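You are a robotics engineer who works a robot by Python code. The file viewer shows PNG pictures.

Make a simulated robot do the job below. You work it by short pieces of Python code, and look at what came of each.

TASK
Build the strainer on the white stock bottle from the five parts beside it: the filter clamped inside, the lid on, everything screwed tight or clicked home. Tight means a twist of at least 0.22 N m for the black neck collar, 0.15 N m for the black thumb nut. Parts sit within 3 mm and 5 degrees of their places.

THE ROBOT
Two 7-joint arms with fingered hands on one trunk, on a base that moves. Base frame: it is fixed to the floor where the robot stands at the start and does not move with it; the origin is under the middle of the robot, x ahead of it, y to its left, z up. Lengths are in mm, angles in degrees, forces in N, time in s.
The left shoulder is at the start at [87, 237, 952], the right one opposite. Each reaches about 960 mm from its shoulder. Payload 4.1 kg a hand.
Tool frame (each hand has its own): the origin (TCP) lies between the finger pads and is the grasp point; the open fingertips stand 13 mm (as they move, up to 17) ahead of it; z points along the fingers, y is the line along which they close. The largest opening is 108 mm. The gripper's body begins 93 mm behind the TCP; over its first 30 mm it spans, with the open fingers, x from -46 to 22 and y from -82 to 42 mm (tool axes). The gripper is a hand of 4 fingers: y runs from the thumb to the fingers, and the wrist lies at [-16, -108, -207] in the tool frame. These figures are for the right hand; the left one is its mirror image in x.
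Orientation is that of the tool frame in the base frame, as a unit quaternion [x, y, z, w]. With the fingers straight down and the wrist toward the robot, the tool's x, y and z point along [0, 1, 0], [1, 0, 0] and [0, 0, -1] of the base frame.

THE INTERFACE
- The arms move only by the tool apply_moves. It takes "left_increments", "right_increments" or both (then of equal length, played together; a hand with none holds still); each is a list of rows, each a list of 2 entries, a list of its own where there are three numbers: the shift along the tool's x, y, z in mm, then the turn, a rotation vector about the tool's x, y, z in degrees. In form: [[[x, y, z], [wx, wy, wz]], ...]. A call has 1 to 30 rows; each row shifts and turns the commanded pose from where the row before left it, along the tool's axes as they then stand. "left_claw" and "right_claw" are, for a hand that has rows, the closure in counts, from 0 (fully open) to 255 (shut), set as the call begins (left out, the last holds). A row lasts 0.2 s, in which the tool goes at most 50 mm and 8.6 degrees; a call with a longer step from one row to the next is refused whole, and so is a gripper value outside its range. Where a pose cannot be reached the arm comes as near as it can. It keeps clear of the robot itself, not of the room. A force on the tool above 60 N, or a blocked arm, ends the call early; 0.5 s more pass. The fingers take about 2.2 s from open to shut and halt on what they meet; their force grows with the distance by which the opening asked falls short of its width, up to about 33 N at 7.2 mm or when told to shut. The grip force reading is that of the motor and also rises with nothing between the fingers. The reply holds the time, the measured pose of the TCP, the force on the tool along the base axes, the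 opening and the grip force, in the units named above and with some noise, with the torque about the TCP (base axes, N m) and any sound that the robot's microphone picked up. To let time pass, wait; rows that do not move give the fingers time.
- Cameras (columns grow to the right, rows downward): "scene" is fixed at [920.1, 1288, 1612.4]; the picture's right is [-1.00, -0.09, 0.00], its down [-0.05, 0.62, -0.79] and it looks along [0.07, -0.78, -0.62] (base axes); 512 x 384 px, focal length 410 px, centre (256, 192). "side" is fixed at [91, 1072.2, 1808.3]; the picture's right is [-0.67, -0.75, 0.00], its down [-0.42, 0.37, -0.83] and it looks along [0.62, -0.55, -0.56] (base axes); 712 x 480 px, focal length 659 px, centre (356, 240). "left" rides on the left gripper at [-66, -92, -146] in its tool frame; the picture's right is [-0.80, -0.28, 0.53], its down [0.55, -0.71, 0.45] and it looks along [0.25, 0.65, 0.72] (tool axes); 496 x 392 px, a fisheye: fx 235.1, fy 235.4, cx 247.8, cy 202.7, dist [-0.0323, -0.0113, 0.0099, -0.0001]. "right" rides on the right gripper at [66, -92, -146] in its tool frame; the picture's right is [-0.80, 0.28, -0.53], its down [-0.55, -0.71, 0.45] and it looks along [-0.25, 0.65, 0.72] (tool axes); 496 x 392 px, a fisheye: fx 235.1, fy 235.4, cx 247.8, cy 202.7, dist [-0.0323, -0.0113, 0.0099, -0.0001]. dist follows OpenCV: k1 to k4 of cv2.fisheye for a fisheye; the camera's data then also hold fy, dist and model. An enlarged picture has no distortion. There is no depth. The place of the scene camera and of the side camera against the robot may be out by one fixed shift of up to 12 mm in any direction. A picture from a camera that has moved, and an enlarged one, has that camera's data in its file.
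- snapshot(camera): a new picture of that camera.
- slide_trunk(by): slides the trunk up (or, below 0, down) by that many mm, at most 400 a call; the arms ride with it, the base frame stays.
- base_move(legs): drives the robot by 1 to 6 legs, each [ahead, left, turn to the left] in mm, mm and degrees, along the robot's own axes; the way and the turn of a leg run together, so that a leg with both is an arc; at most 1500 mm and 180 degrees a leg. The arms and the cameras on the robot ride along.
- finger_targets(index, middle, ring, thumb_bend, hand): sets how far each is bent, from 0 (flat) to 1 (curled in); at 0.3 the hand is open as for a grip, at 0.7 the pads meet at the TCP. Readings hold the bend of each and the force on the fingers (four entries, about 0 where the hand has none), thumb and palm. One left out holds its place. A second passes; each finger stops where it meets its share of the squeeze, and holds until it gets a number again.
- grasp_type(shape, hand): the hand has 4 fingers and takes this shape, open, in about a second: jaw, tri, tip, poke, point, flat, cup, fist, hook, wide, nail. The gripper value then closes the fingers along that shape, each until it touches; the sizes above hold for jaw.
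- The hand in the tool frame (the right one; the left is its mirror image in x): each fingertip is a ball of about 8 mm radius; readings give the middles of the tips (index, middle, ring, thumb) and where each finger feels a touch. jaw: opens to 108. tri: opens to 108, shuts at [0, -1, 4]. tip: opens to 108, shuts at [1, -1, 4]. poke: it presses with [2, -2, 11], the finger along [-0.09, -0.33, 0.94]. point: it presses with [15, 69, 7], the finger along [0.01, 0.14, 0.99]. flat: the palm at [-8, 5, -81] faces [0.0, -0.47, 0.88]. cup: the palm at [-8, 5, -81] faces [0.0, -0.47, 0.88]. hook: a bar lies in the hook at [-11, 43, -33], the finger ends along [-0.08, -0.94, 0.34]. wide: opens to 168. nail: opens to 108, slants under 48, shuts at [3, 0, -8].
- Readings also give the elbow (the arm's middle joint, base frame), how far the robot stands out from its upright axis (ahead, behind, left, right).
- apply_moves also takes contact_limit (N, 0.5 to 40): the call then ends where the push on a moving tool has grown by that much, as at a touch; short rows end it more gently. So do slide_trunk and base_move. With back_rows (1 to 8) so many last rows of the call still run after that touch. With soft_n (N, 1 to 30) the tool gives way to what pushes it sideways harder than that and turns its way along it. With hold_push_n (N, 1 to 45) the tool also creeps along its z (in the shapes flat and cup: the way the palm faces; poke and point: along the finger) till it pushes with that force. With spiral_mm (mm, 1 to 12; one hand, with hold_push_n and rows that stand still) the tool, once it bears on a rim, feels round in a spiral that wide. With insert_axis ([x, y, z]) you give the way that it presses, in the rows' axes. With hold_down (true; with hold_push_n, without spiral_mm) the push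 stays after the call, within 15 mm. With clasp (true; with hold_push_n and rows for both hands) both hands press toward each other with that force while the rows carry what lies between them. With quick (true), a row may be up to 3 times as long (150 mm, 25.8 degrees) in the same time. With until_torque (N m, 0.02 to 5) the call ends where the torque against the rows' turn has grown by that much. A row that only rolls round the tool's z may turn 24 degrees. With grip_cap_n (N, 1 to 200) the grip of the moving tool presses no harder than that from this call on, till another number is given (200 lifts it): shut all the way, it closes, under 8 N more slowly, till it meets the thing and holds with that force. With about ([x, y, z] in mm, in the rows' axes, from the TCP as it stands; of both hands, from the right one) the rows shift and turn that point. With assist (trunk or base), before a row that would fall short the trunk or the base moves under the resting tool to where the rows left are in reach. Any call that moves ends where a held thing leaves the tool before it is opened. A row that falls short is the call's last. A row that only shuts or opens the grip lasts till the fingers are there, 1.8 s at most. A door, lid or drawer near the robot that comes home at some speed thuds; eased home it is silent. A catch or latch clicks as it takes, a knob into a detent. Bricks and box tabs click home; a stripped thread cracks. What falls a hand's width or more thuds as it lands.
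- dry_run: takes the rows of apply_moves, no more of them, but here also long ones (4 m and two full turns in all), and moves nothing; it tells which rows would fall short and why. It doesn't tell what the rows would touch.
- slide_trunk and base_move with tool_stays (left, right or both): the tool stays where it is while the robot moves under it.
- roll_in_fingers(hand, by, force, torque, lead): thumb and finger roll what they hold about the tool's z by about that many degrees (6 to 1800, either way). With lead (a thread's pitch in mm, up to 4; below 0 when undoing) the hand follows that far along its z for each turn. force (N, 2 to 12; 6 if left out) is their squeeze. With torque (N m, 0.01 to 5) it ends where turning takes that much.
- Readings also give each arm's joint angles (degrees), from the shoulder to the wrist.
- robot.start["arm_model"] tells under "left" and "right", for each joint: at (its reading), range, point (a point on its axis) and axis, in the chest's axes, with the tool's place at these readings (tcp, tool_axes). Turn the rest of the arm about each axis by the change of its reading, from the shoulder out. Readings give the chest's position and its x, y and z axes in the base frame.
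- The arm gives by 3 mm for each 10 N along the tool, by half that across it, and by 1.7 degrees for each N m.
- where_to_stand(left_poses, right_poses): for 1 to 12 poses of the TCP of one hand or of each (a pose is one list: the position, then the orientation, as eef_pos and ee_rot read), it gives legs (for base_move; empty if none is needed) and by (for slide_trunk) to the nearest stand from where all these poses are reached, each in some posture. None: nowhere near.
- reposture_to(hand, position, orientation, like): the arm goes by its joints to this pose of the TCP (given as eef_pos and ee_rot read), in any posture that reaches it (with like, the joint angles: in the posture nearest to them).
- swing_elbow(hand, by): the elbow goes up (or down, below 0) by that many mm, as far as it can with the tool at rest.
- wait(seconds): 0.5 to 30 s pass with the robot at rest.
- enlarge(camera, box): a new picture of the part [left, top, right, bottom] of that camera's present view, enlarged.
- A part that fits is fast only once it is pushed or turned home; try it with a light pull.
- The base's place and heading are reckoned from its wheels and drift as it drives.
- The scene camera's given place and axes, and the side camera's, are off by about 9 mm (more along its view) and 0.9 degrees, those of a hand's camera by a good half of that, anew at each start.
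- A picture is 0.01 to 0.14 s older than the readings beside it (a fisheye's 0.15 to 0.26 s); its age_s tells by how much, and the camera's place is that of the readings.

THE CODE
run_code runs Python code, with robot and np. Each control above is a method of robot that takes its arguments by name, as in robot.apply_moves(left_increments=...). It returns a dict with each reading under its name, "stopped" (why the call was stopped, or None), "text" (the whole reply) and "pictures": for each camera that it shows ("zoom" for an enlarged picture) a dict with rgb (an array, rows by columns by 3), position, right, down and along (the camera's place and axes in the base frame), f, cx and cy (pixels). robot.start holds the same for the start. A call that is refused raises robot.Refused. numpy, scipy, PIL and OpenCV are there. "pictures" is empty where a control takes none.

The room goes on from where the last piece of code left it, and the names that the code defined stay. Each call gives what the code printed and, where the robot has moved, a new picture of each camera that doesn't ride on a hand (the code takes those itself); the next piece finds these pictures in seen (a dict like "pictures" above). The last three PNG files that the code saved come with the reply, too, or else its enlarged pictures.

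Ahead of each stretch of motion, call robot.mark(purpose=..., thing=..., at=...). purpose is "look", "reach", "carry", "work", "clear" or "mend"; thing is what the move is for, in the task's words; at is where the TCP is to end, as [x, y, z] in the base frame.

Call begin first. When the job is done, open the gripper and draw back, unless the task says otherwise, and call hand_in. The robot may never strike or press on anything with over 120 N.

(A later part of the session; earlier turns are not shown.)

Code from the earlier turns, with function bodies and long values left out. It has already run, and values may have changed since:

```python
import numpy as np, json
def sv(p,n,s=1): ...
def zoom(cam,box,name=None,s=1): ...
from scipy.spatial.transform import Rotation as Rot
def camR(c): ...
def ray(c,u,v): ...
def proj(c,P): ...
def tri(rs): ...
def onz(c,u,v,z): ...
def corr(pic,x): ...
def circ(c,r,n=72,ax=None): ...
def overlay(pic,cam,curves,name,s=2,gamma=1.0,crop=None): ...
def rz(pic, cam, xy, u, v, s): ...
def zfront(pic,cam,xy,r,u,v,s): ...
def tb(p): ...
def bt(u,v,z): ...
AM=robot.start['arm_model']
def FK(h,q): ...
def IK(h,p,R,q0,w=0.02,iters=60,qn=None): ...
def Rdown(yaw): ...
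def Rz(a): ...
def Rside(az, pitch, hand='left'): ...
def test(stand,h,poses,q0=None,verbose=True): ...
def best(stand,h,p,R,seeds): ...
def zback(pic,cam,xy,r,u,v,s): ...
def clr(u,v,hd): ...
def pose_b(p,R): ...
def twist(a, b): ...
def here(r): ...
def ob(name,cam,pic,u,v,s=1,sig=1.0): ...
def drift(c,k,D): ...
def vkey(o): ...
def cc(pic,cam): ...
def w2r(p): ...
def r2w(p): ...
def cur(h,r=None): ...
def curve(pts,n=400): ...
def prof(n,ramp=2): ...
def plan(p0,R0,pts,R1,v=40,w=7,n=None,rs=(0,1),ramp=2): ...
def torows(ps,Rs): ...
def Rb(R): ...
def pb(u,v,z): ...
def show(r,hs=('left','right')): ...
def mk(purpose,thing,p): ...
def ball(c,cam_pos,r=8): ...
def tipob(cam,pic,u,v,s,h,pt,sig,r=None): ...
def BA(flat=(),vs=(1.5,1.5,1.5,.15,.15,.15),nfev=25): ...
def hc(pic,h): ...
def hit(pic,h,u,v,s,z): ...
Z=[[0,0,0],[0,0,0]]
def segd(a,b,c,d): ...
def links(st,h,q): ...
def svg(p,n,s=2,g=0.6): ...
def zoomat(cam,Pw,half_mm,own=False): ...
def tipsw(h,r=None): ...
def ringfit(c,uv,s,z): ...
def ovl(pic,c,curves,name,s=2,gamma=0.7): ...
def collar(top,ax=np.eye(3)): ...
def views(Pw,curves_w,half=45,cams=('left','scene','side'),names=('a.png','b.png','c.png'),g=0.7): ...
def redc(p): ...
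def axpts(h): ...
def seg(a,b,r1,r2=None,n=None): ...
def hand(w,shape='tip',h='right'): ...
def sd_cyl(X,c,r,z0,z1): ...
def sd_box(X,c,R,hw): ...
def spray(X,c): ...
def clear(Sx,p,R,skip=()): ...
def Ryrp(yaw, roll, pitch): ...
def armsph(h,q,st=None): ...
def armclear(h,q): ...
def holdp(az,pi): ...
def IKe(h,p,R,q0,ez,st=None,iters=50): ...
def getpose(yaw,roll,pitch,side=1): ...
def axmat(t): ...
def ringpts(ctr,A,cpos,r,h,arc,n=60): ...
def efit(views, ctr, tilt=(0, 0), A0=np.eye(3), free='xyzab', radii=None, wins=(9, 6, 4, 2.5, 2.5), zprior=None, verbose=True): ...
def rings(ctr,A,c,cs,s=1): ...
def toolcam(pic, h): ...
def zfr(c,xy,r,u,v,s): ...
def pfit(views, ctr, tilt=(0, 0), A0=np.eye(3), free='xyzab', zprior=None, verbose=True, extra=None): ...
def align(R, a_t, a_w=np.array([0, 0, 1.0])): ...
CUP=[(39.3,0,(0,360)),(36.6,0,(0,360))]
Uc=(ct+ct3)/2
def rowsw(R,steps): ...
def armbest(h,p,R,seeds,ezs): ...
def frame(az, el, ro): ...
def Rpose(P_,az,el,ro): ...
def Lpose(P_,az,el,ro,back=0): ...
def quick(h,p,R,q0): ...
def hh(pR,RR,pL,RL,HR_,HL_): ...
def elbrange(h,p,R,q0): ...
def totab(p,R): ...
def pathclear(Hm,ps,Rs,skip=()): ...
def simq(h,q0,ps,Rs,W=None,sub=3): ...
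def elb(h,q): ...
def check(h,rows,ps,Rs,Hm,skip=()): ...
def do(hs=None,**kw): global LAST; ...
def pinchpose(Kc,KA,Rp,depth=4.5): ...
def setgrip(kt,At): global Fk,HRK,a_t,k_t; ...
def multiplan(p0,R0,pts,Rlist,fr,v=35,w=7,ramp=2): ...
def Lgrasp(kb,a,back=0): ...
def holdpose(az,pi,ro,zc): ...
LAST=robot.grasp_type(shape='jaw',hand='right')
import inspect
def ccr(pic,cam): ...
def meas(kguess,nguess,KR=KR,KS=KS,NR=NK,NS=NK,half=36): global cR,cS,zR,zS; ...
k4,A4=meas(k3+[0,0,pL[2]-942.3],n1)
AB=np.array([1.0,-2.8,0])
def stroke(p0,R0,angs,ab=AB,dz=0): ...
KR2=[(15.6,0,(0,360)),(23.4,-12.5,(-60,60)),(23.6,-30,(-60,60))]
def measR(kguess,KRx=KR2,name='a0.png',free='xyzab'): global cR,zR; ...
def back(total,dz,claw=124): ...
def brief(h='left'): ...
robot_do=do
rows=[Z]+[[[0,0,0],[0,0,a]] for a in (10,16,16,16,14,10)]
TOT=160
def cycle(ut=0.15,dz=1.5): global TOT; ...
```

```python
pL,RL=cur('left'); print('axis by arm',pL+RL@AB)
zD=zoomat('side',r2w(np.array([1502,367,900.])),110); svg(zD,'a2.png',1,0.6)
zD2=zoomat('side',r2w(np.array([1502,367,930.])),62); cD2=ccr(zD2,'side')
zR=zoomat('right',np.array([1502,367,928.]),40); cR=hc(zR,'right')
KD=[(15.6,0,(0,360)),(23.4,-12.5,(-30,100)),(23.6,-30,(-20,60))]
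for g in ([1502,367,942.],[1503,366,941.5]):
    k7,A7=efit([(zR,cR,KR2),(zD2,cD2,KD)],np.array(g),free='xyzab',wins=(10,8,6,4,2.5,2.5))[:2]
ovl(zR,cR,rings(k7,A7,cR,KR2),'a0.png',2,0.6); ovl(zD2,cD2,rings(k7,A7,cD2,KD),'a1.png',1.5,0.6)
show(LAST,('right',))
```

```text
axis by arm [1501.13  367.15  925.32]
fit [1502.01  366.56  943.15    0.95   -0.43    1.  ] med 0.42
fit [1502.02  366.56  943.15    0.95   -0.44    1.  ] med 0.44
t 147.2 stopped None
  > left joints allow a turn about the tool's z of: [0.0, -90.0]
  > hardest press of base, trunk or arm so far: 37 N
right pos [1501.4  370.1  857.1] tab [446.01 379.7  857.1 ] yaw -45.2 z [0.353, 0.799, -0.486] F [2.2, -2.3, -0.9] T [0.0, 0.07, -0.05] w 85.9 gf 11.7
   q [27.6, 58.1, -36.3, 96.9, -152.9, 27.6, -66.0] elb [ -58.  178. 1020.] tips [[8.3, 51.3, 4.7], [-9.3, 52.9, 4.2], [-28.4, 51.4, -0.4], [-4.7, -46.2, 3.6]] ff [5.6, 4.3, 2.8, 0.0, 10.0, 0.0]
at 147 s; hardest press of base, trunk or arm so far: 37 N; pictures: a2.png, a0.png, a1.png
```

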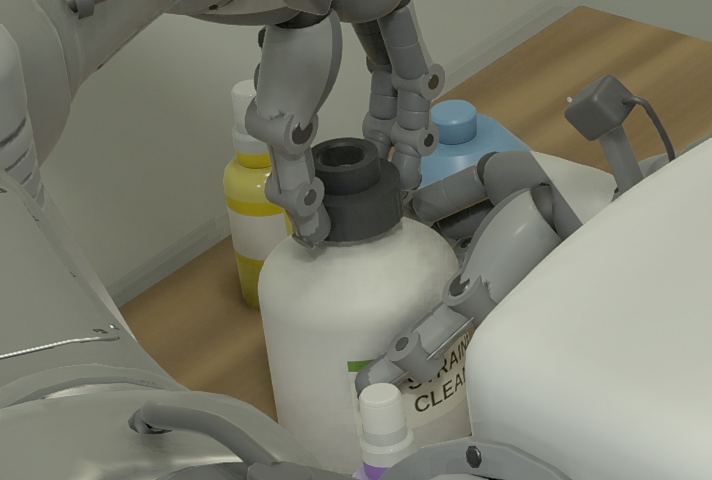

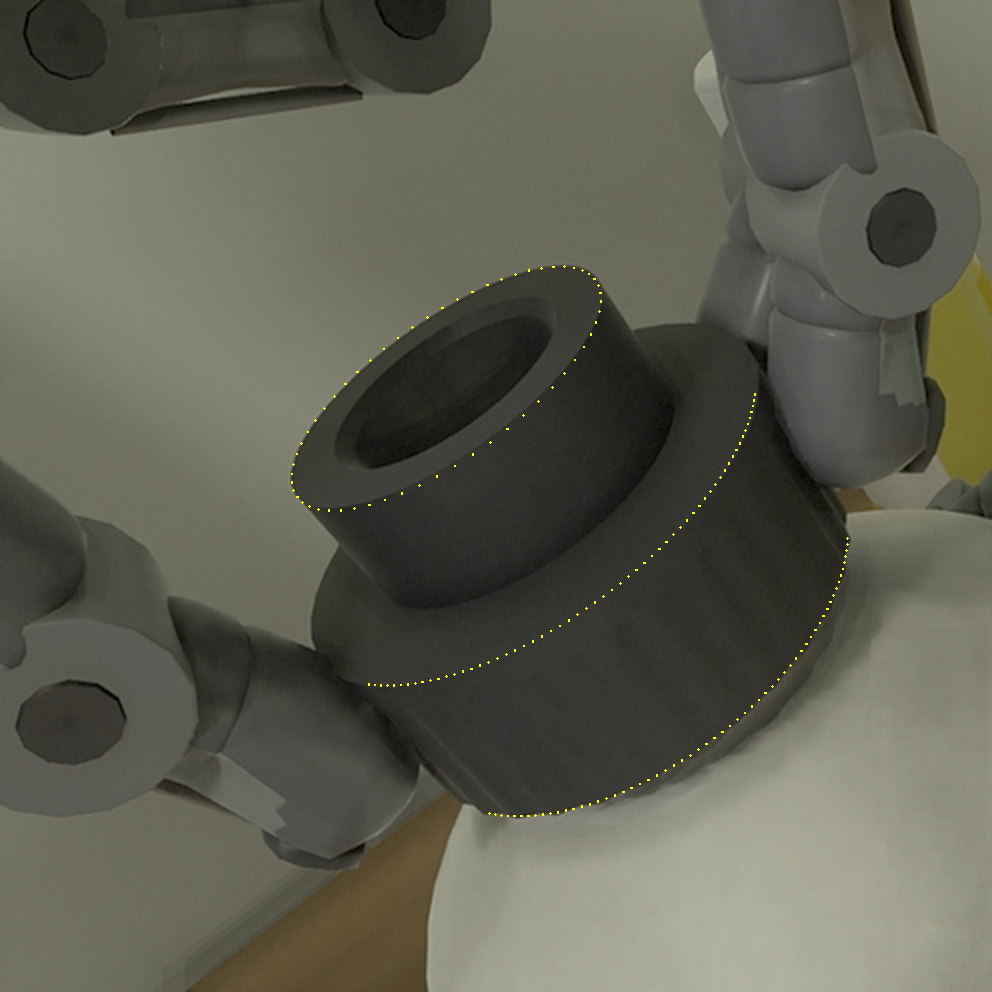

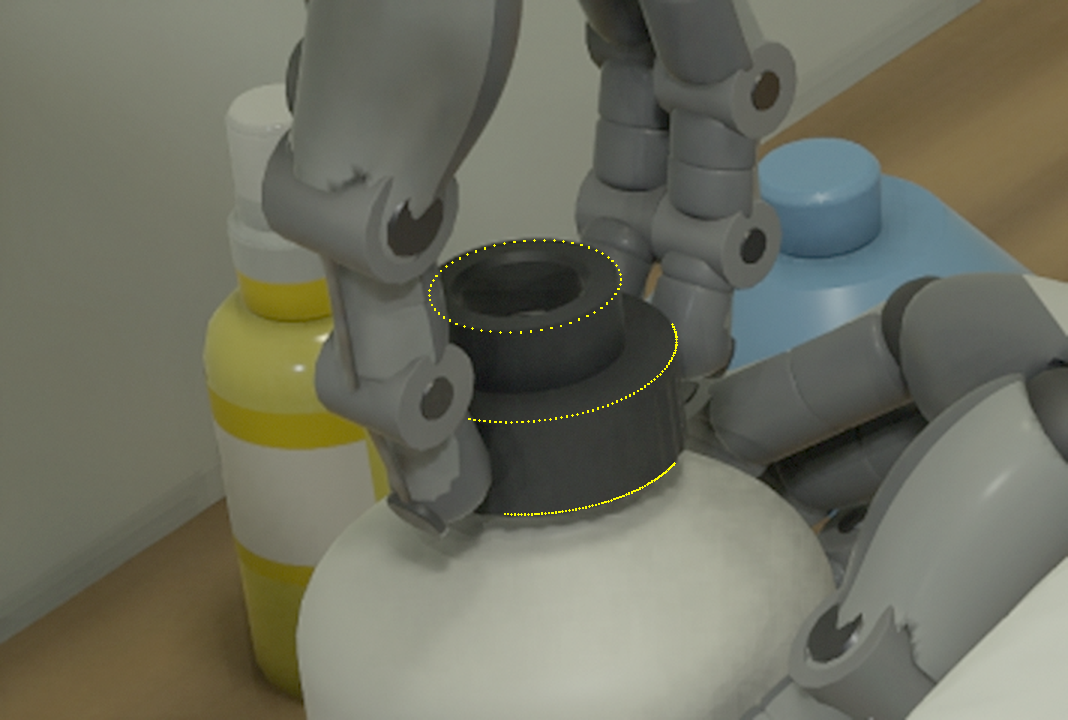

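```python
AX=np.array([1500.7,369.2])
def back(total,zt,claw=124,ax=None):
    ax=AX if ax is None else ax
    p,R=cur('left'); c=p+R@AB
    dw=np.r_[ax-c[:2],zt-c[2]]
    fr=np.array([10,18,22,20,12.]); fr=fr/fr.sum()
    rows=[Z]; Rr=R.copy()
    for f in fr:
        rows.append([list(Rr.T@(dw*f)),[0,0,-total*f]]); Rr=Rr@Rot.from_rotvec([0,0,np.radians(-total*f)]).as_matrix()
    do(left_increments=rows,left_claw=claw,about=list(AB))
    p,R=cur('left'); print('   axis',np.round(p+R@AB,1))
def cycle(zt,ut=0.15):
    global TOT
    p,R=cur('left'); yaw=totab(p,R)
    back(82,zt)
    rows=[Z]+[[[0,0,0],[0,0,a]] for a in (10,16,16,16,14,10)]
    _,Ra=cur('left')
    do(left_increments=rows,left_claw=255,about=list(AB),hold_push_n=2,until_torque=ut)
    p,Rb_=cur('left'); a=np.degrees(Rot.from_matrix(Ra.T@Rb_).as_rotvec()[2]); TOT+=a
    print('   turned',round(a,1),'total',round(TOT),'axis',np.round(p+Rb_@AB,1),'R',LAST['right_contact_force'],LAST['right_ft_torque'])
    return LAST['stopped'] is not None or abs(LAST['left_ft_torque'][2])>0.14
cycle(927.5)
zD=zoomat('side',r2w(np.array([1502,367,900.])),110); svg(zD,'a2.png',1,0.6)
```

```text
t 150.1 stopped None
  > left joints allow a turn about the tool's z of: [90.0, -10.0]
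  > hardest press of base, trunk or arm so far: 37 N
left pos [1503.3  369.   926.7] tab [447.43 378.03 926.7 ] yaw -1.1 z [0.002, -0.004, -1.0] F [-0.3, -0.2, 0.3] T [-0.01, 0.02, -0.01] w 55.6 gf 0.0
   q [94.8, -7.1, -91.5, 51.5, 60.9, -72.8, 95.8] elb [ 223.  724. 1188.] tips [[-10.1, 35.5, 3.5], [8.4, 34.9, 4.5], [26.9, -6.5, -59.3], [3.2, -36.4, 3.0]] ff [0.0, 0.0, 0.1, 0.0, 0.0, 0.0]
   meas-cmd [0. 0. 0.] [0. 0. 0.]
   axis [1500.3  369.1  926.7]
t 153.2 stopped None
  > left joints allow a turn about the tool's z of: [10.0, -90.0]
  > hardest press of base, trunk or arm so far: 37 N
left pos [1501.   365.9  925.5] tab [444.23 375.88 925.5 ] yaw -83.0 z [-0.001, 0.004, -1.0] F [1.6, 2.7, 1.2] T [0.03, -0.01, 0.07] w 41.8 gf 9.9
   q [88.9, 1.7, -75.8, 49.5, 94.2, -48.3, -12.0] elb [ 262.  777. 1177.] tips [[-8.3, 26.9, 4.2], [9.2, 26.9, 3.9], [27.6, -4.8, -70.5], [2.2, -29.7, 2.3]] ff [4.2, 4.1, 0.0, 0.0, 9.4, 0.1]
   meas-cmd [0. 0. 0.] [0. 0. 0.]
   turned 81.9 total 569 axis [1500.6  368.9  925.5] R [-2.0, -3.7, 1.4] [-0.01, -0.09, -0.05]
at 153 s; hardest press of base, trunk or arm so far: 37 N; pictures: scene, side, a2.png
```

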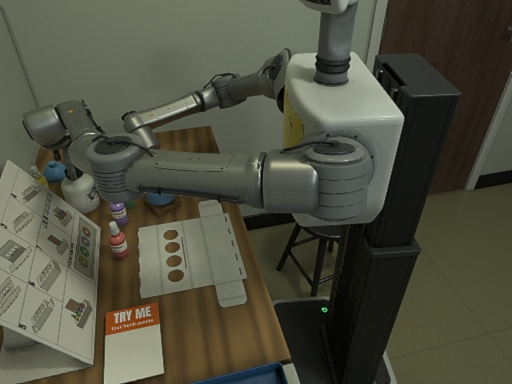

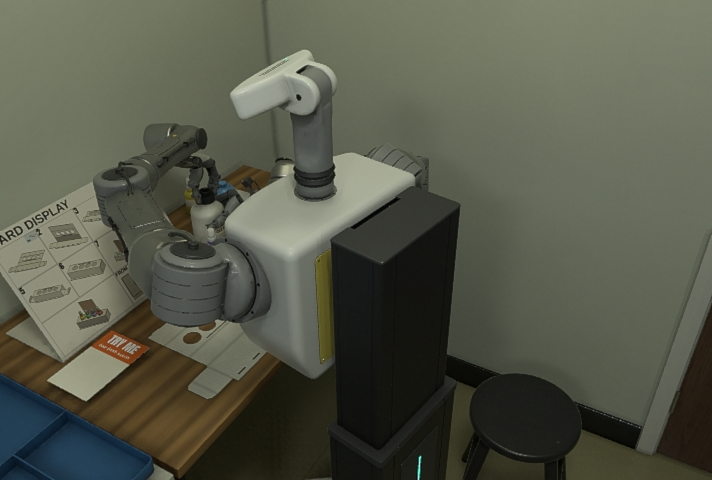

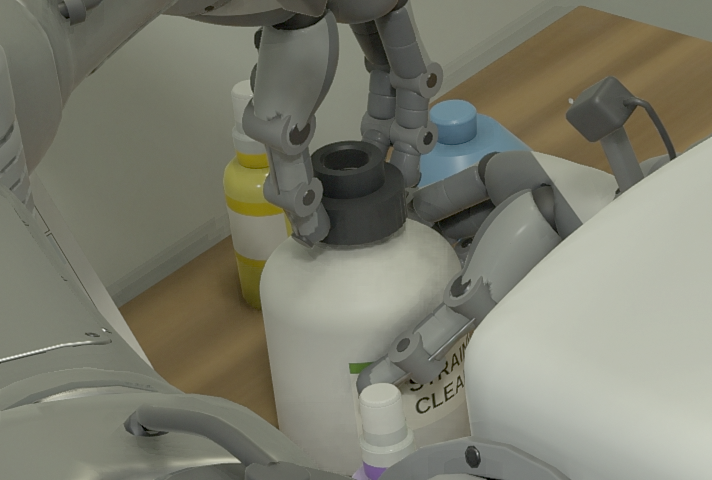

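```python
for i,zt in enumerate((927.0,926.4)):
    if cycle(zt): break
zD=zoomat('side',r2w(np.array([1502,367,900.])),110); svg(zD,'a2.png',1,0.6)
zD2=zoomat('side',r2w(np.array([1502,367,930.])),62); cD2=ccr(zD2,'side')
zR=zoomat('right',np.array([1502,367,928.]),40); cR=hc(zR,'right')
k7,A7=efit([(zR,cR,KR2),(zD2,cD2,KD)],np.array([1501.5,367,941.5]),free='xyzab',wins=(12,10,8,6,4,2.5,2.5))[:2]
ovl(zR,cR,rings(k7,A7,cR,KR2),'a0.png',2,0.6)
```

```text
t 155.7 stopped None
  > left joints allow a turn about the tool's z of: [90.0, -10.0]
  > hardest press of base, trunk or arm so far: 37 N
left pos [1502.5  370.2  927.2] tab [447.08 379.43 927.2 ] yaw -0.6 z [-0.001, -0.004, -1.0] F [-0.3, 0.6, -0.6] T [0.01, 0.02, 0.02] w 55.5 gf 0.1
   q [96.3, -7.1, -93.5, 51.6, 63.7, -72.1, 96.6] elb [ 222.  720. 1191.] tips [[-9.3, 34.7, 3.8], [9.0, 34.8, 3.9], [26.6, -8.3, -59.3], [3.1, -35.7, 2.6]] ff [0.0, 0.0, 0.0, 0.0, 0.0, 0.0]
   meas-cmd [0. 0. 0.] [0. 0. 0.]
   axis [1499.5  370.2  927.2]
t 158.6 stopped None
  > left joints allow a turn about the tool's z of: [10.0, -90.0]
  > hardest press of base, trunk or arm so far: 37 N
left pos [1499.7  365.9  926.4] tab [443.   376.31 926.4 ] yaw -83.0 z [-0.001, 0.004, -1.0] F [1.8, 2.0, 4.7] T [0.03, 0.0, 0.05] w 40.4 gf 10.1
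   q [89.6, 2.0, -77.0, 49.9, 95.4, -47.7, -11.5] elb [ 262.  781. 1178.] tips [[-9.9, 26.2, 4.9], [9.5, 28.0, 3.8], [27.0, -5.0, -71.1], [1.6, -30.3, 2.5]] ff [3.4, 4.9, 0.0, 0.1, 10.0, 0.1]
   meas-cmd [0. 0. 0.] [0. 0. 0.]
   turned 82.5 total 652 axis [1499.3  368.9  926.4] R [-2.5, -2.3, 0.8] [-0.06, -0.1, -0.05]
t 162.6 stopped None
  > left joints allow a turn about the tool's z of: [90.0, -10.0]
  > hardest press of base, trunk or arm so far: 37 N
left pos [1503.1  370.9  926.3] tab [447.88 379.89 926.3 ] yaw -0.8 z [-0.005, 0.003, -1.0] F [0.1, 0.4, -0.1] T [0.04, -0.02, 0.0] w 55.5 gf 0.1
   q [94.6, -7.9, -91.5, 49.8, 61.2, -72.8, 94.8] elb [ 221.  718. 1185.] tips [[-10.2, 35.1, 5.4], [8.9, 34.7, 4.4], [26.6, -7.7, -59.8], [2.8, -36.0, 3.3]] ff [0.0, 0.1, 0.0, 0.0, 0.0, 0.0]
   meas-cmd [0. 0. 0.] [0. 0. 0.]
   axis [1500.1  370.9  926.3]
t 165.8 stopped stopped in row 7 (left hand): the torque grew by the amount asked; the commanded pose is now the measured one
  > left joints allow a turn about the tool's z of: [10.0, -80.0]
  > hardest press of base, trunk or arm so far: 37 N
  > stopped in row 7 (left hand): the torque grew by the amount asked; the commanded pose is now the measured one
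left pos [1501.7  368.7  923.6] tab [445.82 378.28 923.6 ] yaw -76.1 z [0.002, 0.001, -1.0] F [2.6, 0.3, 1.3] T [0.01, 0.01, -0.03] w 38.5 gf 10.6
   q [89.1, 3.3, -79.9, 54.0, 88.5, -44.8, 1.6] elb [ 264.  787. 1179.] tips [[-10.0, 25.0, 4.3], [9.3, 25.1, 4.6], [27.5, -3.9, -70.8], [2.7, -31.4, 3.0]] ff [5.8, 3.5, 0.1, 0.0, 8.7, 0.0]
   meas-cmd [0. 0. 0.] [0. 0. 0.]
   turned 75.2 total 727 axis [1501.   371.6  923.6] R [-1.9, 0.3, 0.3] [-0.09, -0.05, 0.03]
fit [1504.66  365.11  939.11    2.96    6.36    1.  ] med 0.19
at 166 s; hardest press of base, trunk or arm so far: 37 N; pictures: scene, side, a2.png, a0.png
```

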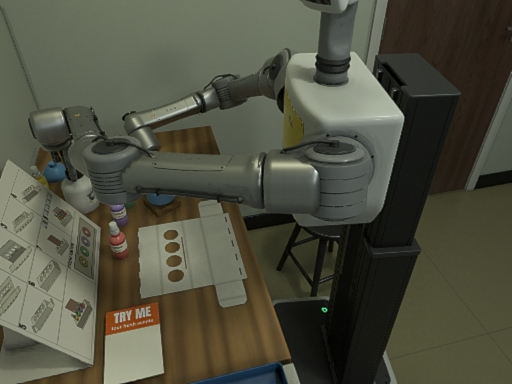

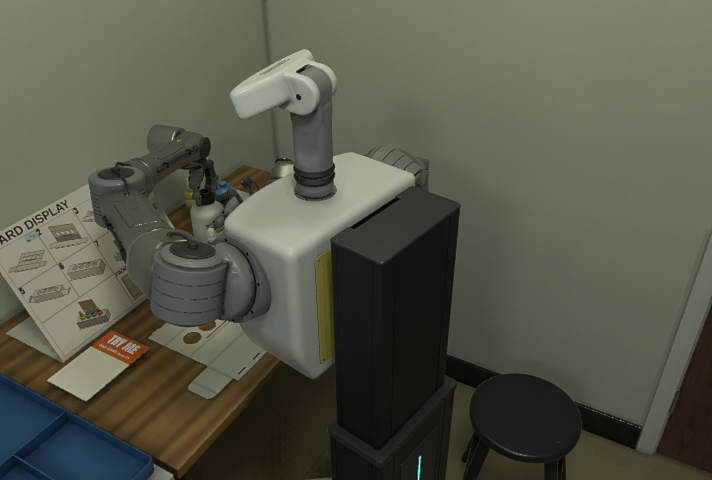

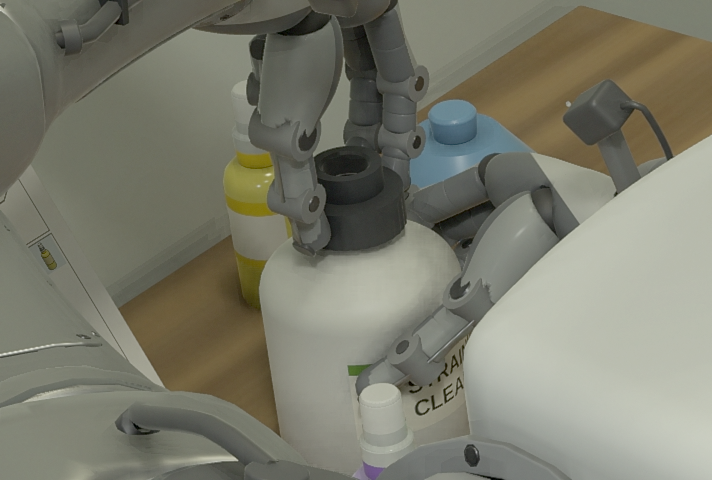

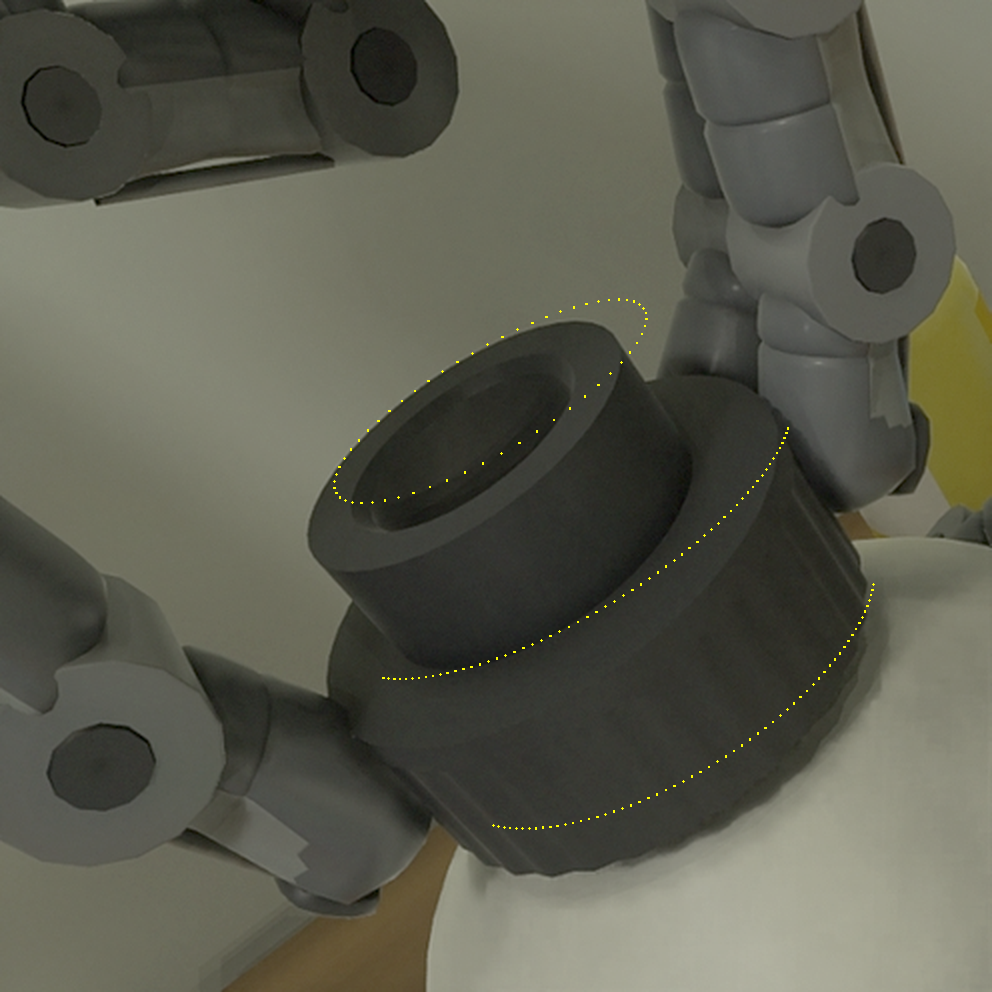

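```python
_,Ra=cur('left')
rows=[Z]+[[[0,0,0],[0,0,1.5]]]*9
do(left_increments=rows,left_claw=255,grip_cap_n=16,about=list(AB),until_torque=0.34)
p,Rb_=cur('left'); a=np.degrees(Rot.from_matrix(Ra.T@Rb_).as_rotvec()[2])
print('turned',a,'R',LAST['right_contact_force'],LAST['right_ft_torque'])
print(LAST['text'][-500:])
```

```text
t 167.7 stopped stopped in row 6 (left hand): the torque grew by the amount asked; the commanded pose is now the measured one
  > left joints allow a turn about the tool's z of: [0.0, -90.0]
  > hardest press of base, trunk or arm so far: 37 N
  > stopped in row 6 (left hand): the torque grew by the amount asked; the commanded pose is now the measured one
left pos [1502.6  366.9  923.5] tab [446.07 376.29 923.5 ] yaw -81.4 z [-0.002, -0.0, -1.0] F [2.0, -0.3, 1.1] T [-0.07, -0.02, 0.24] w 38.5 gf 15.7
   q [88.6, 1.3, -75.9, 48.7, 93.2, -47.8, -10.6] elb [ 260.  776. 1175.] tips [[-8.4, 24.7, 5.7], [9.8, 24.7, 3.3], [27.5, -3.9, -70.8], [3.4, -30.3, 4.1]] ff [9.4, 6.5, 0.0, 0.0, 13.7, 0.1]
   meas-cmd [0. 0. 0.] [0. 0. 0.]
turned 5.336245251005611 R [-1.6, 0.6, -0.6] [-0.05, -0.04, -0.25]
[1090.3, 10.7, 1014.0]
left joints allow a turn about the tool's z of: [0.0, -90.0]
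trunk travel left (down, up): [-701.0, 239.0]
robot x, y, heading: [765.2, 498.5, 9.9]
stands out: [763.0, 289.0, 315.0, 623.0]
chest position: [770.1, 499.8, 1193.9]
chest axes: [[0.9856, 0.1688, -0.0043], [-0.1688, 0.9856, 0.0023], [0.0046, -0.0015, 1.0]]
hardest press of base, trunk or arm so far: 37 N
stopped in row 6 (left hand): the torque grew by the amount asked; the commanded pose is now the measured one
at 168 s; hardest press of base, trunk or arm so far: 37 N; pictures: scene, side
```

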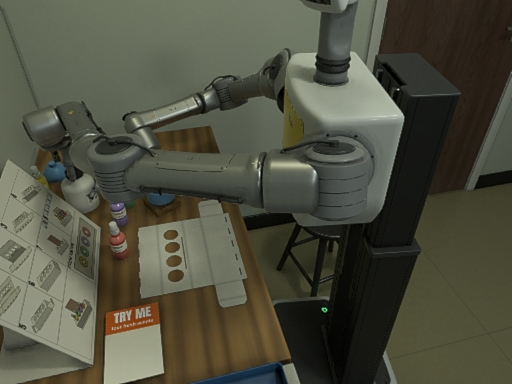

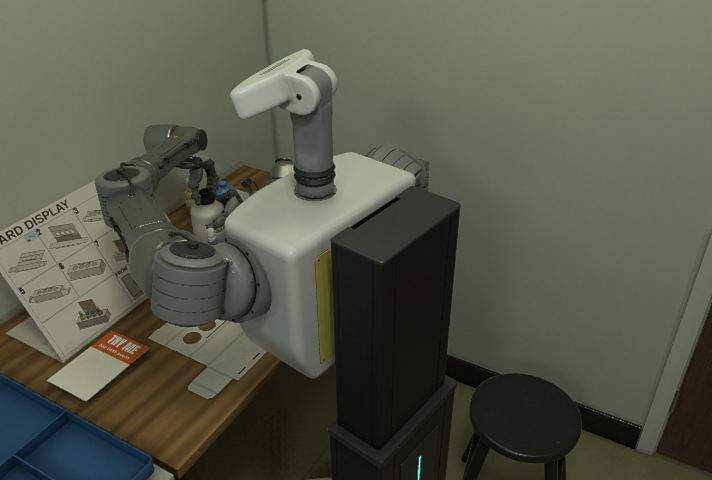

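```python
_,Ra=cur('left')
rows=[[[0,0,0],[0,0,0.8]]]*8
do(left_increments=rows,about=list(AB),until_torque=0.13)
p,Rb_=cur('left'); a=np.degrees(Rot.from_matrix(Ra.T@Rb_).as_rotvec()[2])
print('turned',a,'R',LAST['right_contact_force'],LAST['right_ft_torque'])
print([l for l in LAST['text'].split('\n') if 'sound' in l or 'hear' in l])
zD=zoomat('side',r2w(np.array([1502,367,900.])),110); svg(zD,'a2.png',1,0.6)
zD2=zoomat('side',r2w(np.array([1502,367,930.])),62); cD2=ccr(zD2,'side')
zR=zoomat('right',np.array([1502,367,928.]),40); cR=hc(zR,'right')
k7,A7=efit([(zR,cR,KR2),(zD2,cD2,KD)],np.array([1501.5,367.5,939.5]),free='xyzab',wins=(12,10,8,6,4,2.5,2.5))[:2]
ovl(zR,cR,rings(k7,A7,cR,KR2),'a0.png',2,0.6)
```

```text
t 169.1 stopped stopped in row 4 (left hand): the torque grew by the amount asked; the commanded pose is now the measured one
  > left joints allow a turn about the tool's z of: [0.0, -90.0]
  > hardest press of base, trunk or arm so far: 37 N
  > stopped in row 4 (left hand): the torque grew by the amount asked; the commanded pose is now the measured one
left pos [1504.5  366.8  923.6] tab [447.83 375.56 923.6 ] yaw -83.0 z [-0.005, -0.003, -1.0] F [1.0, -0.3, 1.6] T [-0.03, -0.03, 0.22] w 38.5 gf 16.3
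   q [88.5, 0.2, -74.2, 46.0, 94.8, -49.1, -15.1] elb [ 257.  771. 1171.] tips [[-8.4, 24.7, 5.7], [9.8, 24.7, 3.3], [27.5, -3.9, -70.8], [3.4, -30.3, 4.1]] ff [9.2, 6.3, 0.1, 0.1, 13.6, 0.0]
   meas-cmd [0. 0. 0.] [0. 0. 0.]
turned 1.6405763620495548 R [-0.8, 1.0, 0.9] [-0.06, -0.02, -0.24]
[]
fit [1499.32  365.83  939.56    0.77   -0.21    1.  ] med 0.22
at 169 s; hardest press of base, trunk or arm so far: 37 N; pictures: scene, side, a2.png, a0.png
```

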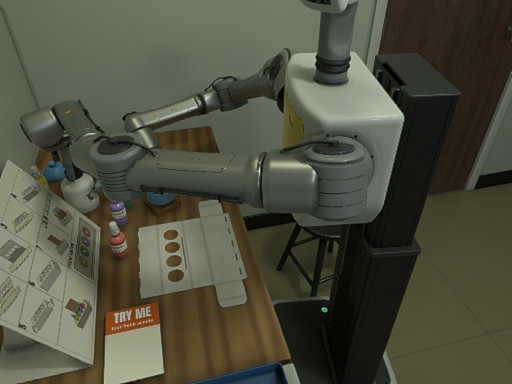

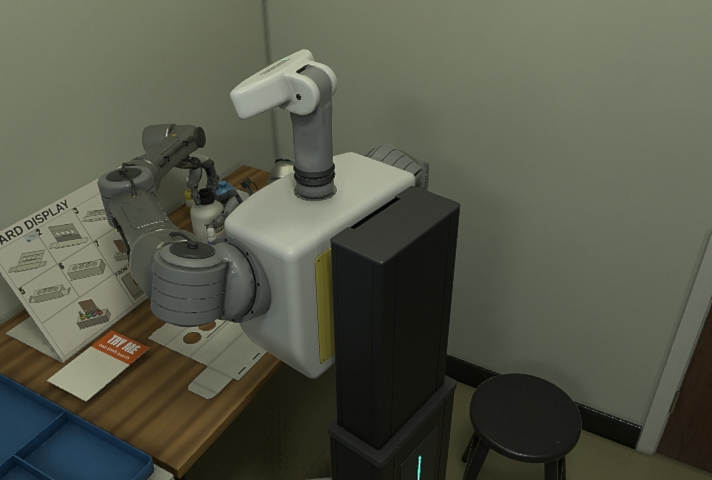

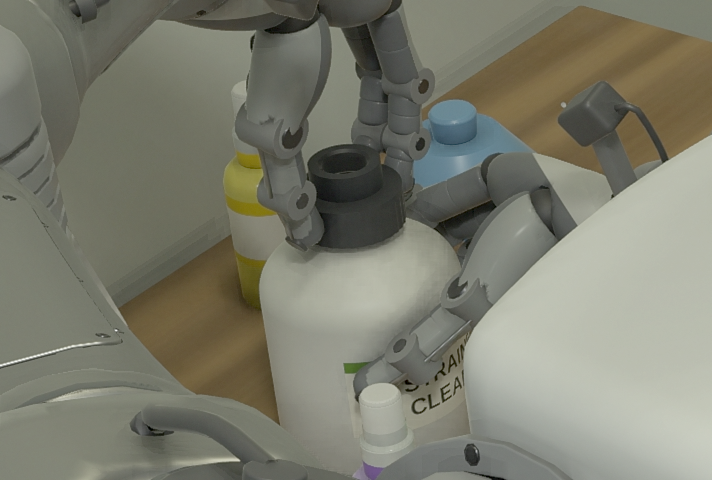

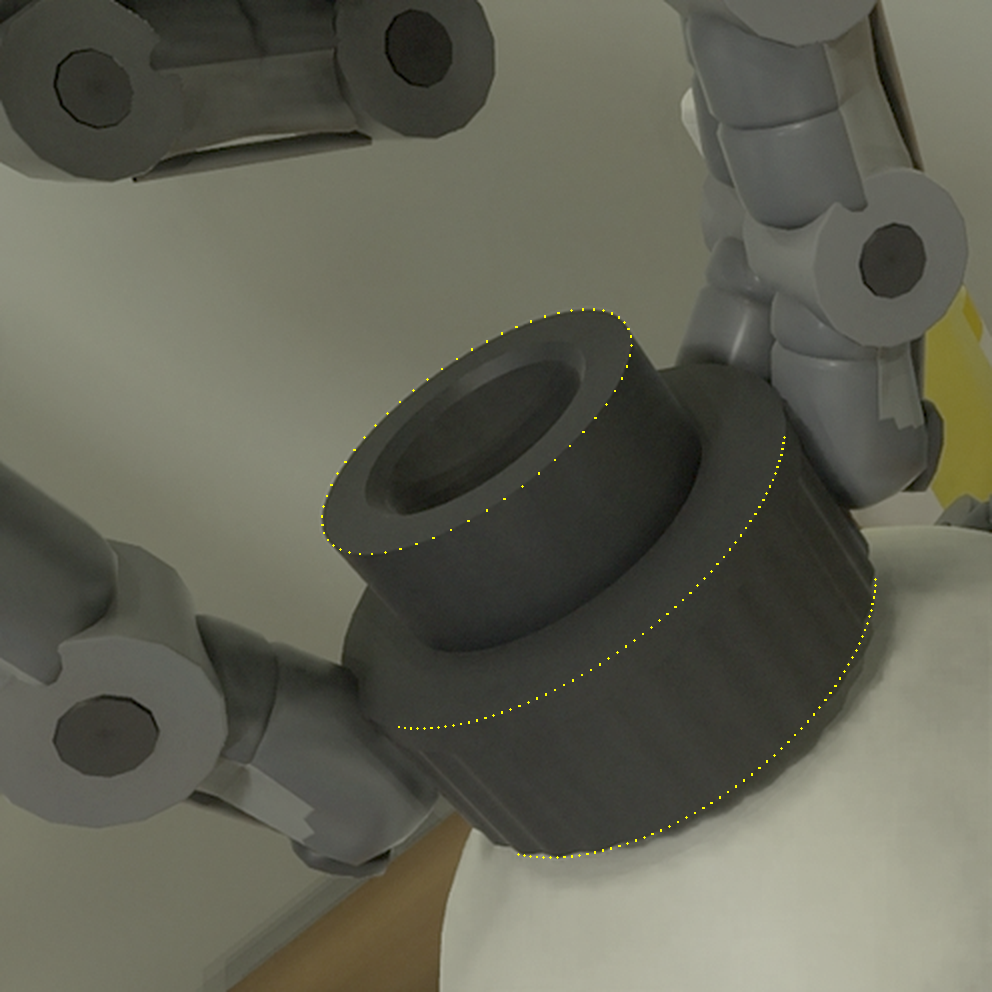

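```python
_,Ra=cur('left')
rows=[[[0,0,0],[0,0,0.7]]]*3+[Z,Z]
do(left_increments=rows,about=list(AB))
p,Rb_=cur('left'); a=np.degrees(Rot.from_matrix(Ra.T@Rb_).as_rotvec()[2])
print('turned',a,'R',LAST['right_contact_force'],LAST['right_ft_torque'])
print({k:v for k,v in LAST.items() if 'sound' in k or 'mean' in k})
for i in range(4):
    r=robot.snapshot(camera='right'); print(r.get('left_ft_torque'),r.get('right_ft_torque'))
```

```text
t 170.6 stopped None
  > left joints allow a turn about the tool's z of: [0.0, -90.0]
  > hardest press of base, trunk or arm so far: 37 N
left pos [1504.4  366.7  923.7] tab [447.7 375.5 923.7] yaw -85.1 z [-0.007, -0.006, -1.0] F [1.3, -1.3, 0.7] T [-0.05, -0.04, 0.37] w 38.6 gf 16.1
   q [88.4, -0.5, -72.6, 43.9, 96.2, -50.4, -19.2] elb [ 253.  767. 1171.] tips [[-8.4, 24.7, 5.7], [9.8, 24.7, 3.3], [27.5, -3.9, -70.8], [1.4, -29.9, 3.1]] ff [9.6, 6.6, 0.0, 0.0, 12.8, 0.0]
   meas-cmd [0. 0. 0.] [0. 0. 0.]
turned 2.114121981165312 R [-0.6, 1.6, 0.3] [-0.06, -0.01, -0.38]
{'left_mean force': [1.45, -1.46, -0.08], 'right_mean force': [-1.4, 1.61, 0.37]}
None None
None None
None None
None None
at 171 s; hardest press of base, trunk or arm so far: 37 N; pictures: scene, side
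```

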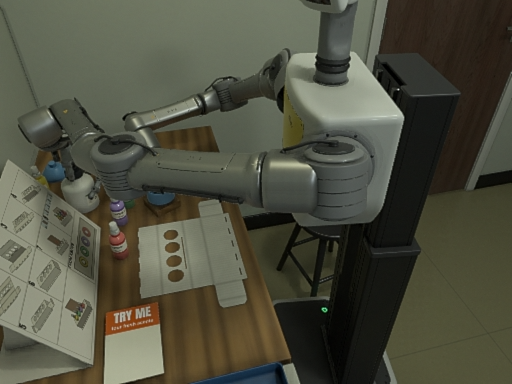

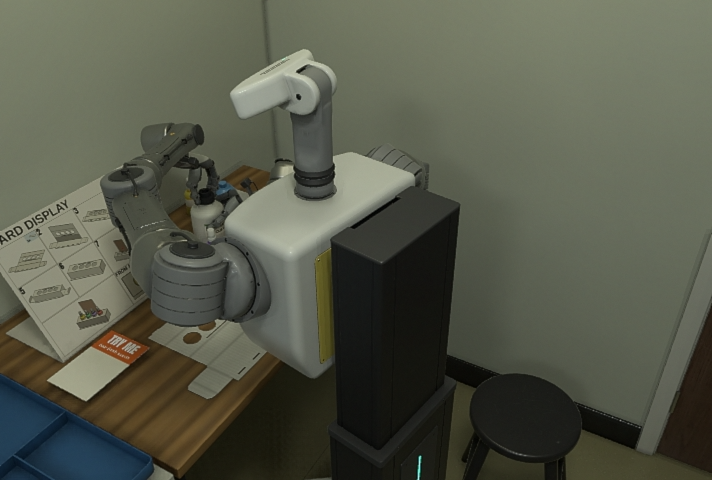

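```python
print(CUP, Uc, w2r(np.array(bt(215.9,442.6,874.5))))
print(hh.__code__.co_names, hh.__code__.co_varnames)
YC=-60
Rc=Rb(Rdown(YC)); 
CUPr=np.array([1263.7,352.8])
hov=np.r_[CUPr+1.5*Rc[:2,1],917.]
p0,R0=cur('left')
pts=[p0+[0,0,22],pb(440,381,968),pb(330,414,985),pb(232,438,965),hov+[0,0,22],hov]
rows,ps,Rs=plan(p0,R0,pts,Rc,v=38,w=6,rs=(0.12,0.8))
HL_=hand(100,'tri','left')
check('left',rows,ps,Rs,HL_)
pR,RR=cur('right'); HR_=hand(88,'jaw','right')
print([round(hh(pR,RR,p,R,HR_,HL_)) for p,R in zip(ps,Rs)])
for p,R in zip(ps,Rs): print(np.round(tb(r2w(p)),0) , end=' ')
for z in (900,880,862): print(clear(HL_,np.r_[hov[:2],z],Rc))
```

```text
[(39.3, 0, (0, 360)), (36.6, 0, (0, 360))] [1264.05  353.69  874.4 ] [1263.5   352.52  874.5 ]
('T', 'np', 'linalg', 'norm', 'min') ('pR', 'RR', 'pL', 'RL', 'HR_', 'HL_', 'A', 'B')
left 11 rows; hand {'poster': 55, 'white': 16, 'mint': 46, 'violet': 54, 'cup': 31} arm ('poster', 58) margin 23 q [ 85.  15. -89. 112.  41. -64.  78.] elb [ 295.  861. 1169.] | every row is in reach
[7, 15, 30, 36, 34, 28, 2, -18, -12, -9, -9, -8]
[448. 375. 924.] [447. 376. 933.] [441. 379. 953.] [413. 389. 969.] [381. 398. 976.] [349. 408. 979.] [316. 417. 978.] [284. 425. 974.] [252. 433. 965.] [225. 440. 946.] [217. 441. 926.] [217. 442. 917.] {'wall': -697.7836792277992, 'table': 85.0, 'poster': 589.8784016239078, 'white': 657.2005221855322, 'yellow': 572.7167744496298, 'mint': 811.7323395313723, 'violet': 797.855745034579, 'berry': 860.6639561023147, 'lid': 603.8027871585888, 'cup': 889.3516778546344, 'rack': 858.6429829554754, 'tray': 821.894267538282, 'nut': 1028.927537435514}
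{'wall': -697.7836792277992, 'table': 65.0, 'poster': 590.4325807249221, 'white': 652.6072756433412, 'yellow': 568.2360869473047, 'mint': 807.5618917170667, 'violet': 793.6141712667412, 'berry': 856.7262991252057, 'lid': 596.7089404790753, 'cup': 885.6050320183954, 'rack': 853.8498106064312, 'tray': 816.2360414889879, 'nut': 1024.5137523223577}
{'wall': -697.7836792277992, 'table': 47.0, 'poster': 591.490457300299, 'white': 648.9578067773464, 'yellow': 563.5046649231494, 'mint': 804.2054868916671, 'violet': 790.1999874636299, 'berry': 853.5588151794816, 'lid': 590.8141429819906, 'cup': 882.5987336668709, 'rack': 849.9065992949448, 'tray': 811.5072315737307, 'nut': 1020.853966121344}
at 171 s; hardest press of base, trunk or arm so far: 37 N; pictures: scene, side
```

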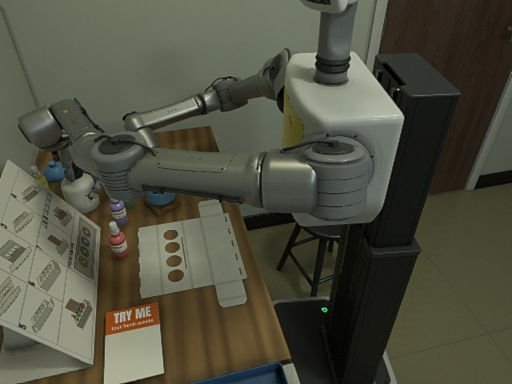

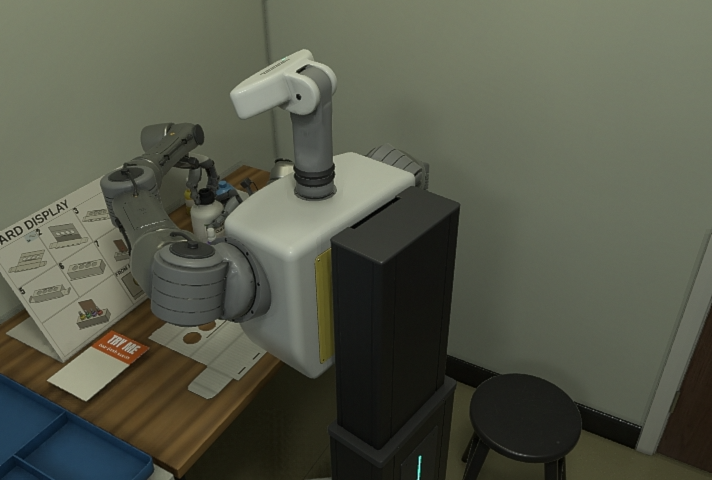

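```python
print(np.round(HR_,0))
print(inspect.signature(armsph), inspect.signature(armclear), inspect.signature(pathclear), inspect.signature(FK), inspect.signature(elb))
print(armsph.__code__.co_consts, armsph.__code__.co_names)
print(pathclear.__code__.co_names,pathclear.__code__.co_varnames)
print(np.round(tb(r2w(pR+RR@np.array([-16,-108,-207.]))),0))
```

```text
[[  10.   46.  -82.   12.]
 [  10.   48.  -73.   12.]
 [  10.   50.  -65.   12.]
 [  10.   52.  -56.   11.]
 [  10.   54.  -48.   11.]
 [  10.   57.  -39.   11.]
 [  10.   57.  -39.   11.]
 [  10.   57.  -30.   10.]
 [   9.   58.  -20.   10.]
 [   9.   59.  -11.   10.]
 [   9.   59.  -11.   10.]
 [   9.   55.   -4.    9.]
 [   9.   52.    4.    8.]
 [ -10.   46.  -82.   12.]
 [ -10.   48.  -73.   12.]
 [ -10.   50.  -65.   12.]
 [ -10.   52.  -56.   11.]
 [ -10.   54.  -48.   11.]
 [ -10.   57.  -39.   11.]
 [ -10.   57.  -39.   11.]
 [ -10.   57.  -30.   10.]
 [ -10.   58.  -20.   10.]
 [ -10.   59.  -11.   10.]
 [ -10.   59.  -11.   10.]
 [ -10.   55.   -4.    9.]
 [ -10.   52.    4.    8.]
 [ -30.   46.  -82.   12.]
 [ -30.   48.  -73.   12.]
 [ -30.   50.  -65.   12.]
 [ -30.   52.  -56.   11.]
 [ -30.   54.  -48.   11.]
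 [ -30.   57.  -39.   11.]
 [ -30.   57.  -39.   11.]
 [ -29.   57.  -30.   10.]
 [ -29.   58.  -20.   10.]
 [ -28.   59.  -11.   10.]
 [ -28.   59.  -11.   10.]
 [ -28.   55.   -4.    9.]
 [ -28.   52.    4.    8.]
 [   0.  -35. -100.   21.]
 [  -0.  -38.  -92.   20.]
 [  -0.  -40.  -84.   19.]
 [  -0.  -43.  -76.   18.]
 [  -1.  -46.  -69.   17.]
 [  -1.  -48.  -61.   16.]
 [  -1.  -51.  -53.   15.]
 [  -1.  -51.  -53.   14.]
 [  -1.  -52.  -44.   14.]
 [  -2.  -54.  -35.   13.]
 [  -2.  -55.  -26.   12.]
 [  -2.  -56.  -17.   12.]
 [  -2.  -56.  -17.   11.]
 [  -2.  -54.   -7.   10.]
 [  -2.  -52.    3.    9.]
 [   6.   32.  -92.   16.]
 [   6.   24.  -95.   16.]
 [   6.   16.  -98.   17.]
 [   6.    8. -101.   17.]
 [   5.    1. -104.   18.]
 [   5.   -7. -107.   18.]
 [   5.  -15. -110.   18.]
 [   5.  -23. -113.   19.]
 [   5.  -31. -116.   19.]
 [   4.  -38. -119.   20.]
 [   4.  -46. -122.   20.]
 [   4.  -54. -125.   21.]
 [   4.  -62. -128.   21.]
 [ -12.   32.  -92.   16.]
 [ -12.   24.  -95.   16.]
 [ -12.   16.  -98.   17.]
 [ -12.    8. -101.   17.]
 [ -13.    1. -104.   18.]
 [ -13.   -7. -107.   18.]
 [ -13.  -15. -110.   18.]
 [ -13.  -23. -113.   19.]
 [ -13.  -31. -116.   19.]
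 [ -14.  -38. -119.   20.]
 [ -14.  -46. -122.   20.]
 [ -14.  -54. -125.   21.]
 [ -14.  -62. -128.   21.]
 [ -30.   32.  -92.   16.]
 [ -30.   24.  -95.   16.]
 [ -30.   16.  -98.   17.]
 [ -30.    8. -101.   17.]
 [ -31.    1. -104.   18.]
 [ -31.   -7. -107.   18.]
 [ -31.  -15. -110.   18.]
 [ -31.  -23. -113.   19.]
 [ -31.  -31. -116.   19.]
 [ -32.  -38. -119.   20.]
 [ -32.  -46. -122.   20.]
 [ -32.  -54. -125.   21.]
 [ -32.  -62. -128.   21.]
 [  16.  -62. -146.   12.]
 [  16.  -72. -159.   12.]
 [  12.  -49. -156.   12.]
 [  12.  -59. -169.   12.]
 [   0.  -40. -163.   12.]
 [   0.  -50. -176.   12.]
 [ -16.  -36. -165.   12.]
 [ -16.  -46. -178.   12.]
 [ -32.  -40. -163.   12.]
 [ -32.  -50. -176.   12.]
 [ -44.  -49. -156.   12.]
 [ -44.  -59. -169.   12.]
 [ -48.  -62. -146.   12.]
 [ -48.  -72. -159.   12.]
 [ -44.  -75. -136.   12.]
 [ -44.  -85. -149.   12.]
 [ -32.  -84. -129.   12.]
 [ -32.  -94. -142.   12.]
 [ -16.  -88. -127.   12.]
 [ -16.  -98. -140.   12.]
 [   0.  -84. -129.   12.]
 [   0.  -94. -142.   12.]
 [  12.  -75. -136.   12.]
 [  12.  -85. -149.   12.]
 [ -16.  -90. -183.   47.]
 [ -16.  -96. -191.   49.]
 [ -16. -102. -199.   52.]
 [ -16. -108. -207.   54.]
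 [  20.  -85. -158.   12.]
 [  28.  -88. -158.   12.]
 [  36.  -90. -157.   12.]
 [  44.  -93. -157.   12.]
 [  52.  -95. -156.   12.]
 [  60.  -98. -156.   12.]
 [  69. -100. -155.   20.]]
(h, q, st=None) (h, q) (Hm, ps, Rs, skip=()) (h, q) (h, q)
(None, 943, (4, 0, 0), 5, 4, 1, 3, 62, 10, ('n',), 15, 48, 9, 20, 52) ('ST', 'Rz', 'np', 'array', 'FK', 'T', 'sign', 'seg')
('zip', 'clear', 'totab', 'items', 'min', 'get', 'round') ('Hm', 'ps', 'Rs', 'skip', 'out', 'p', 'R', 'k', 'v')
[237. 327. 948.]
at 171 s; hardest press of base, trunk or arm so far: 37 N; pictures: none, as the robot has not moved
```

```python
zS=zoomat('scene',r2w(np.array([1290,300,900.])),260); svg(zS,'a0.png',2,0.7)
hl=robot.snapshot(camera='left')['pictures']['left']; svg(hl,'a1.png',2,0.7)
zS2=zoomat('scene',r2w(np.array([1264,353,850.])),80); svg(zS2,'a2.png',2,0.7)
```

```text
at 171 s; hardest press of base, trunk or arm so far: 37 N; pictures: a0.png, a1.png, a2.png
```

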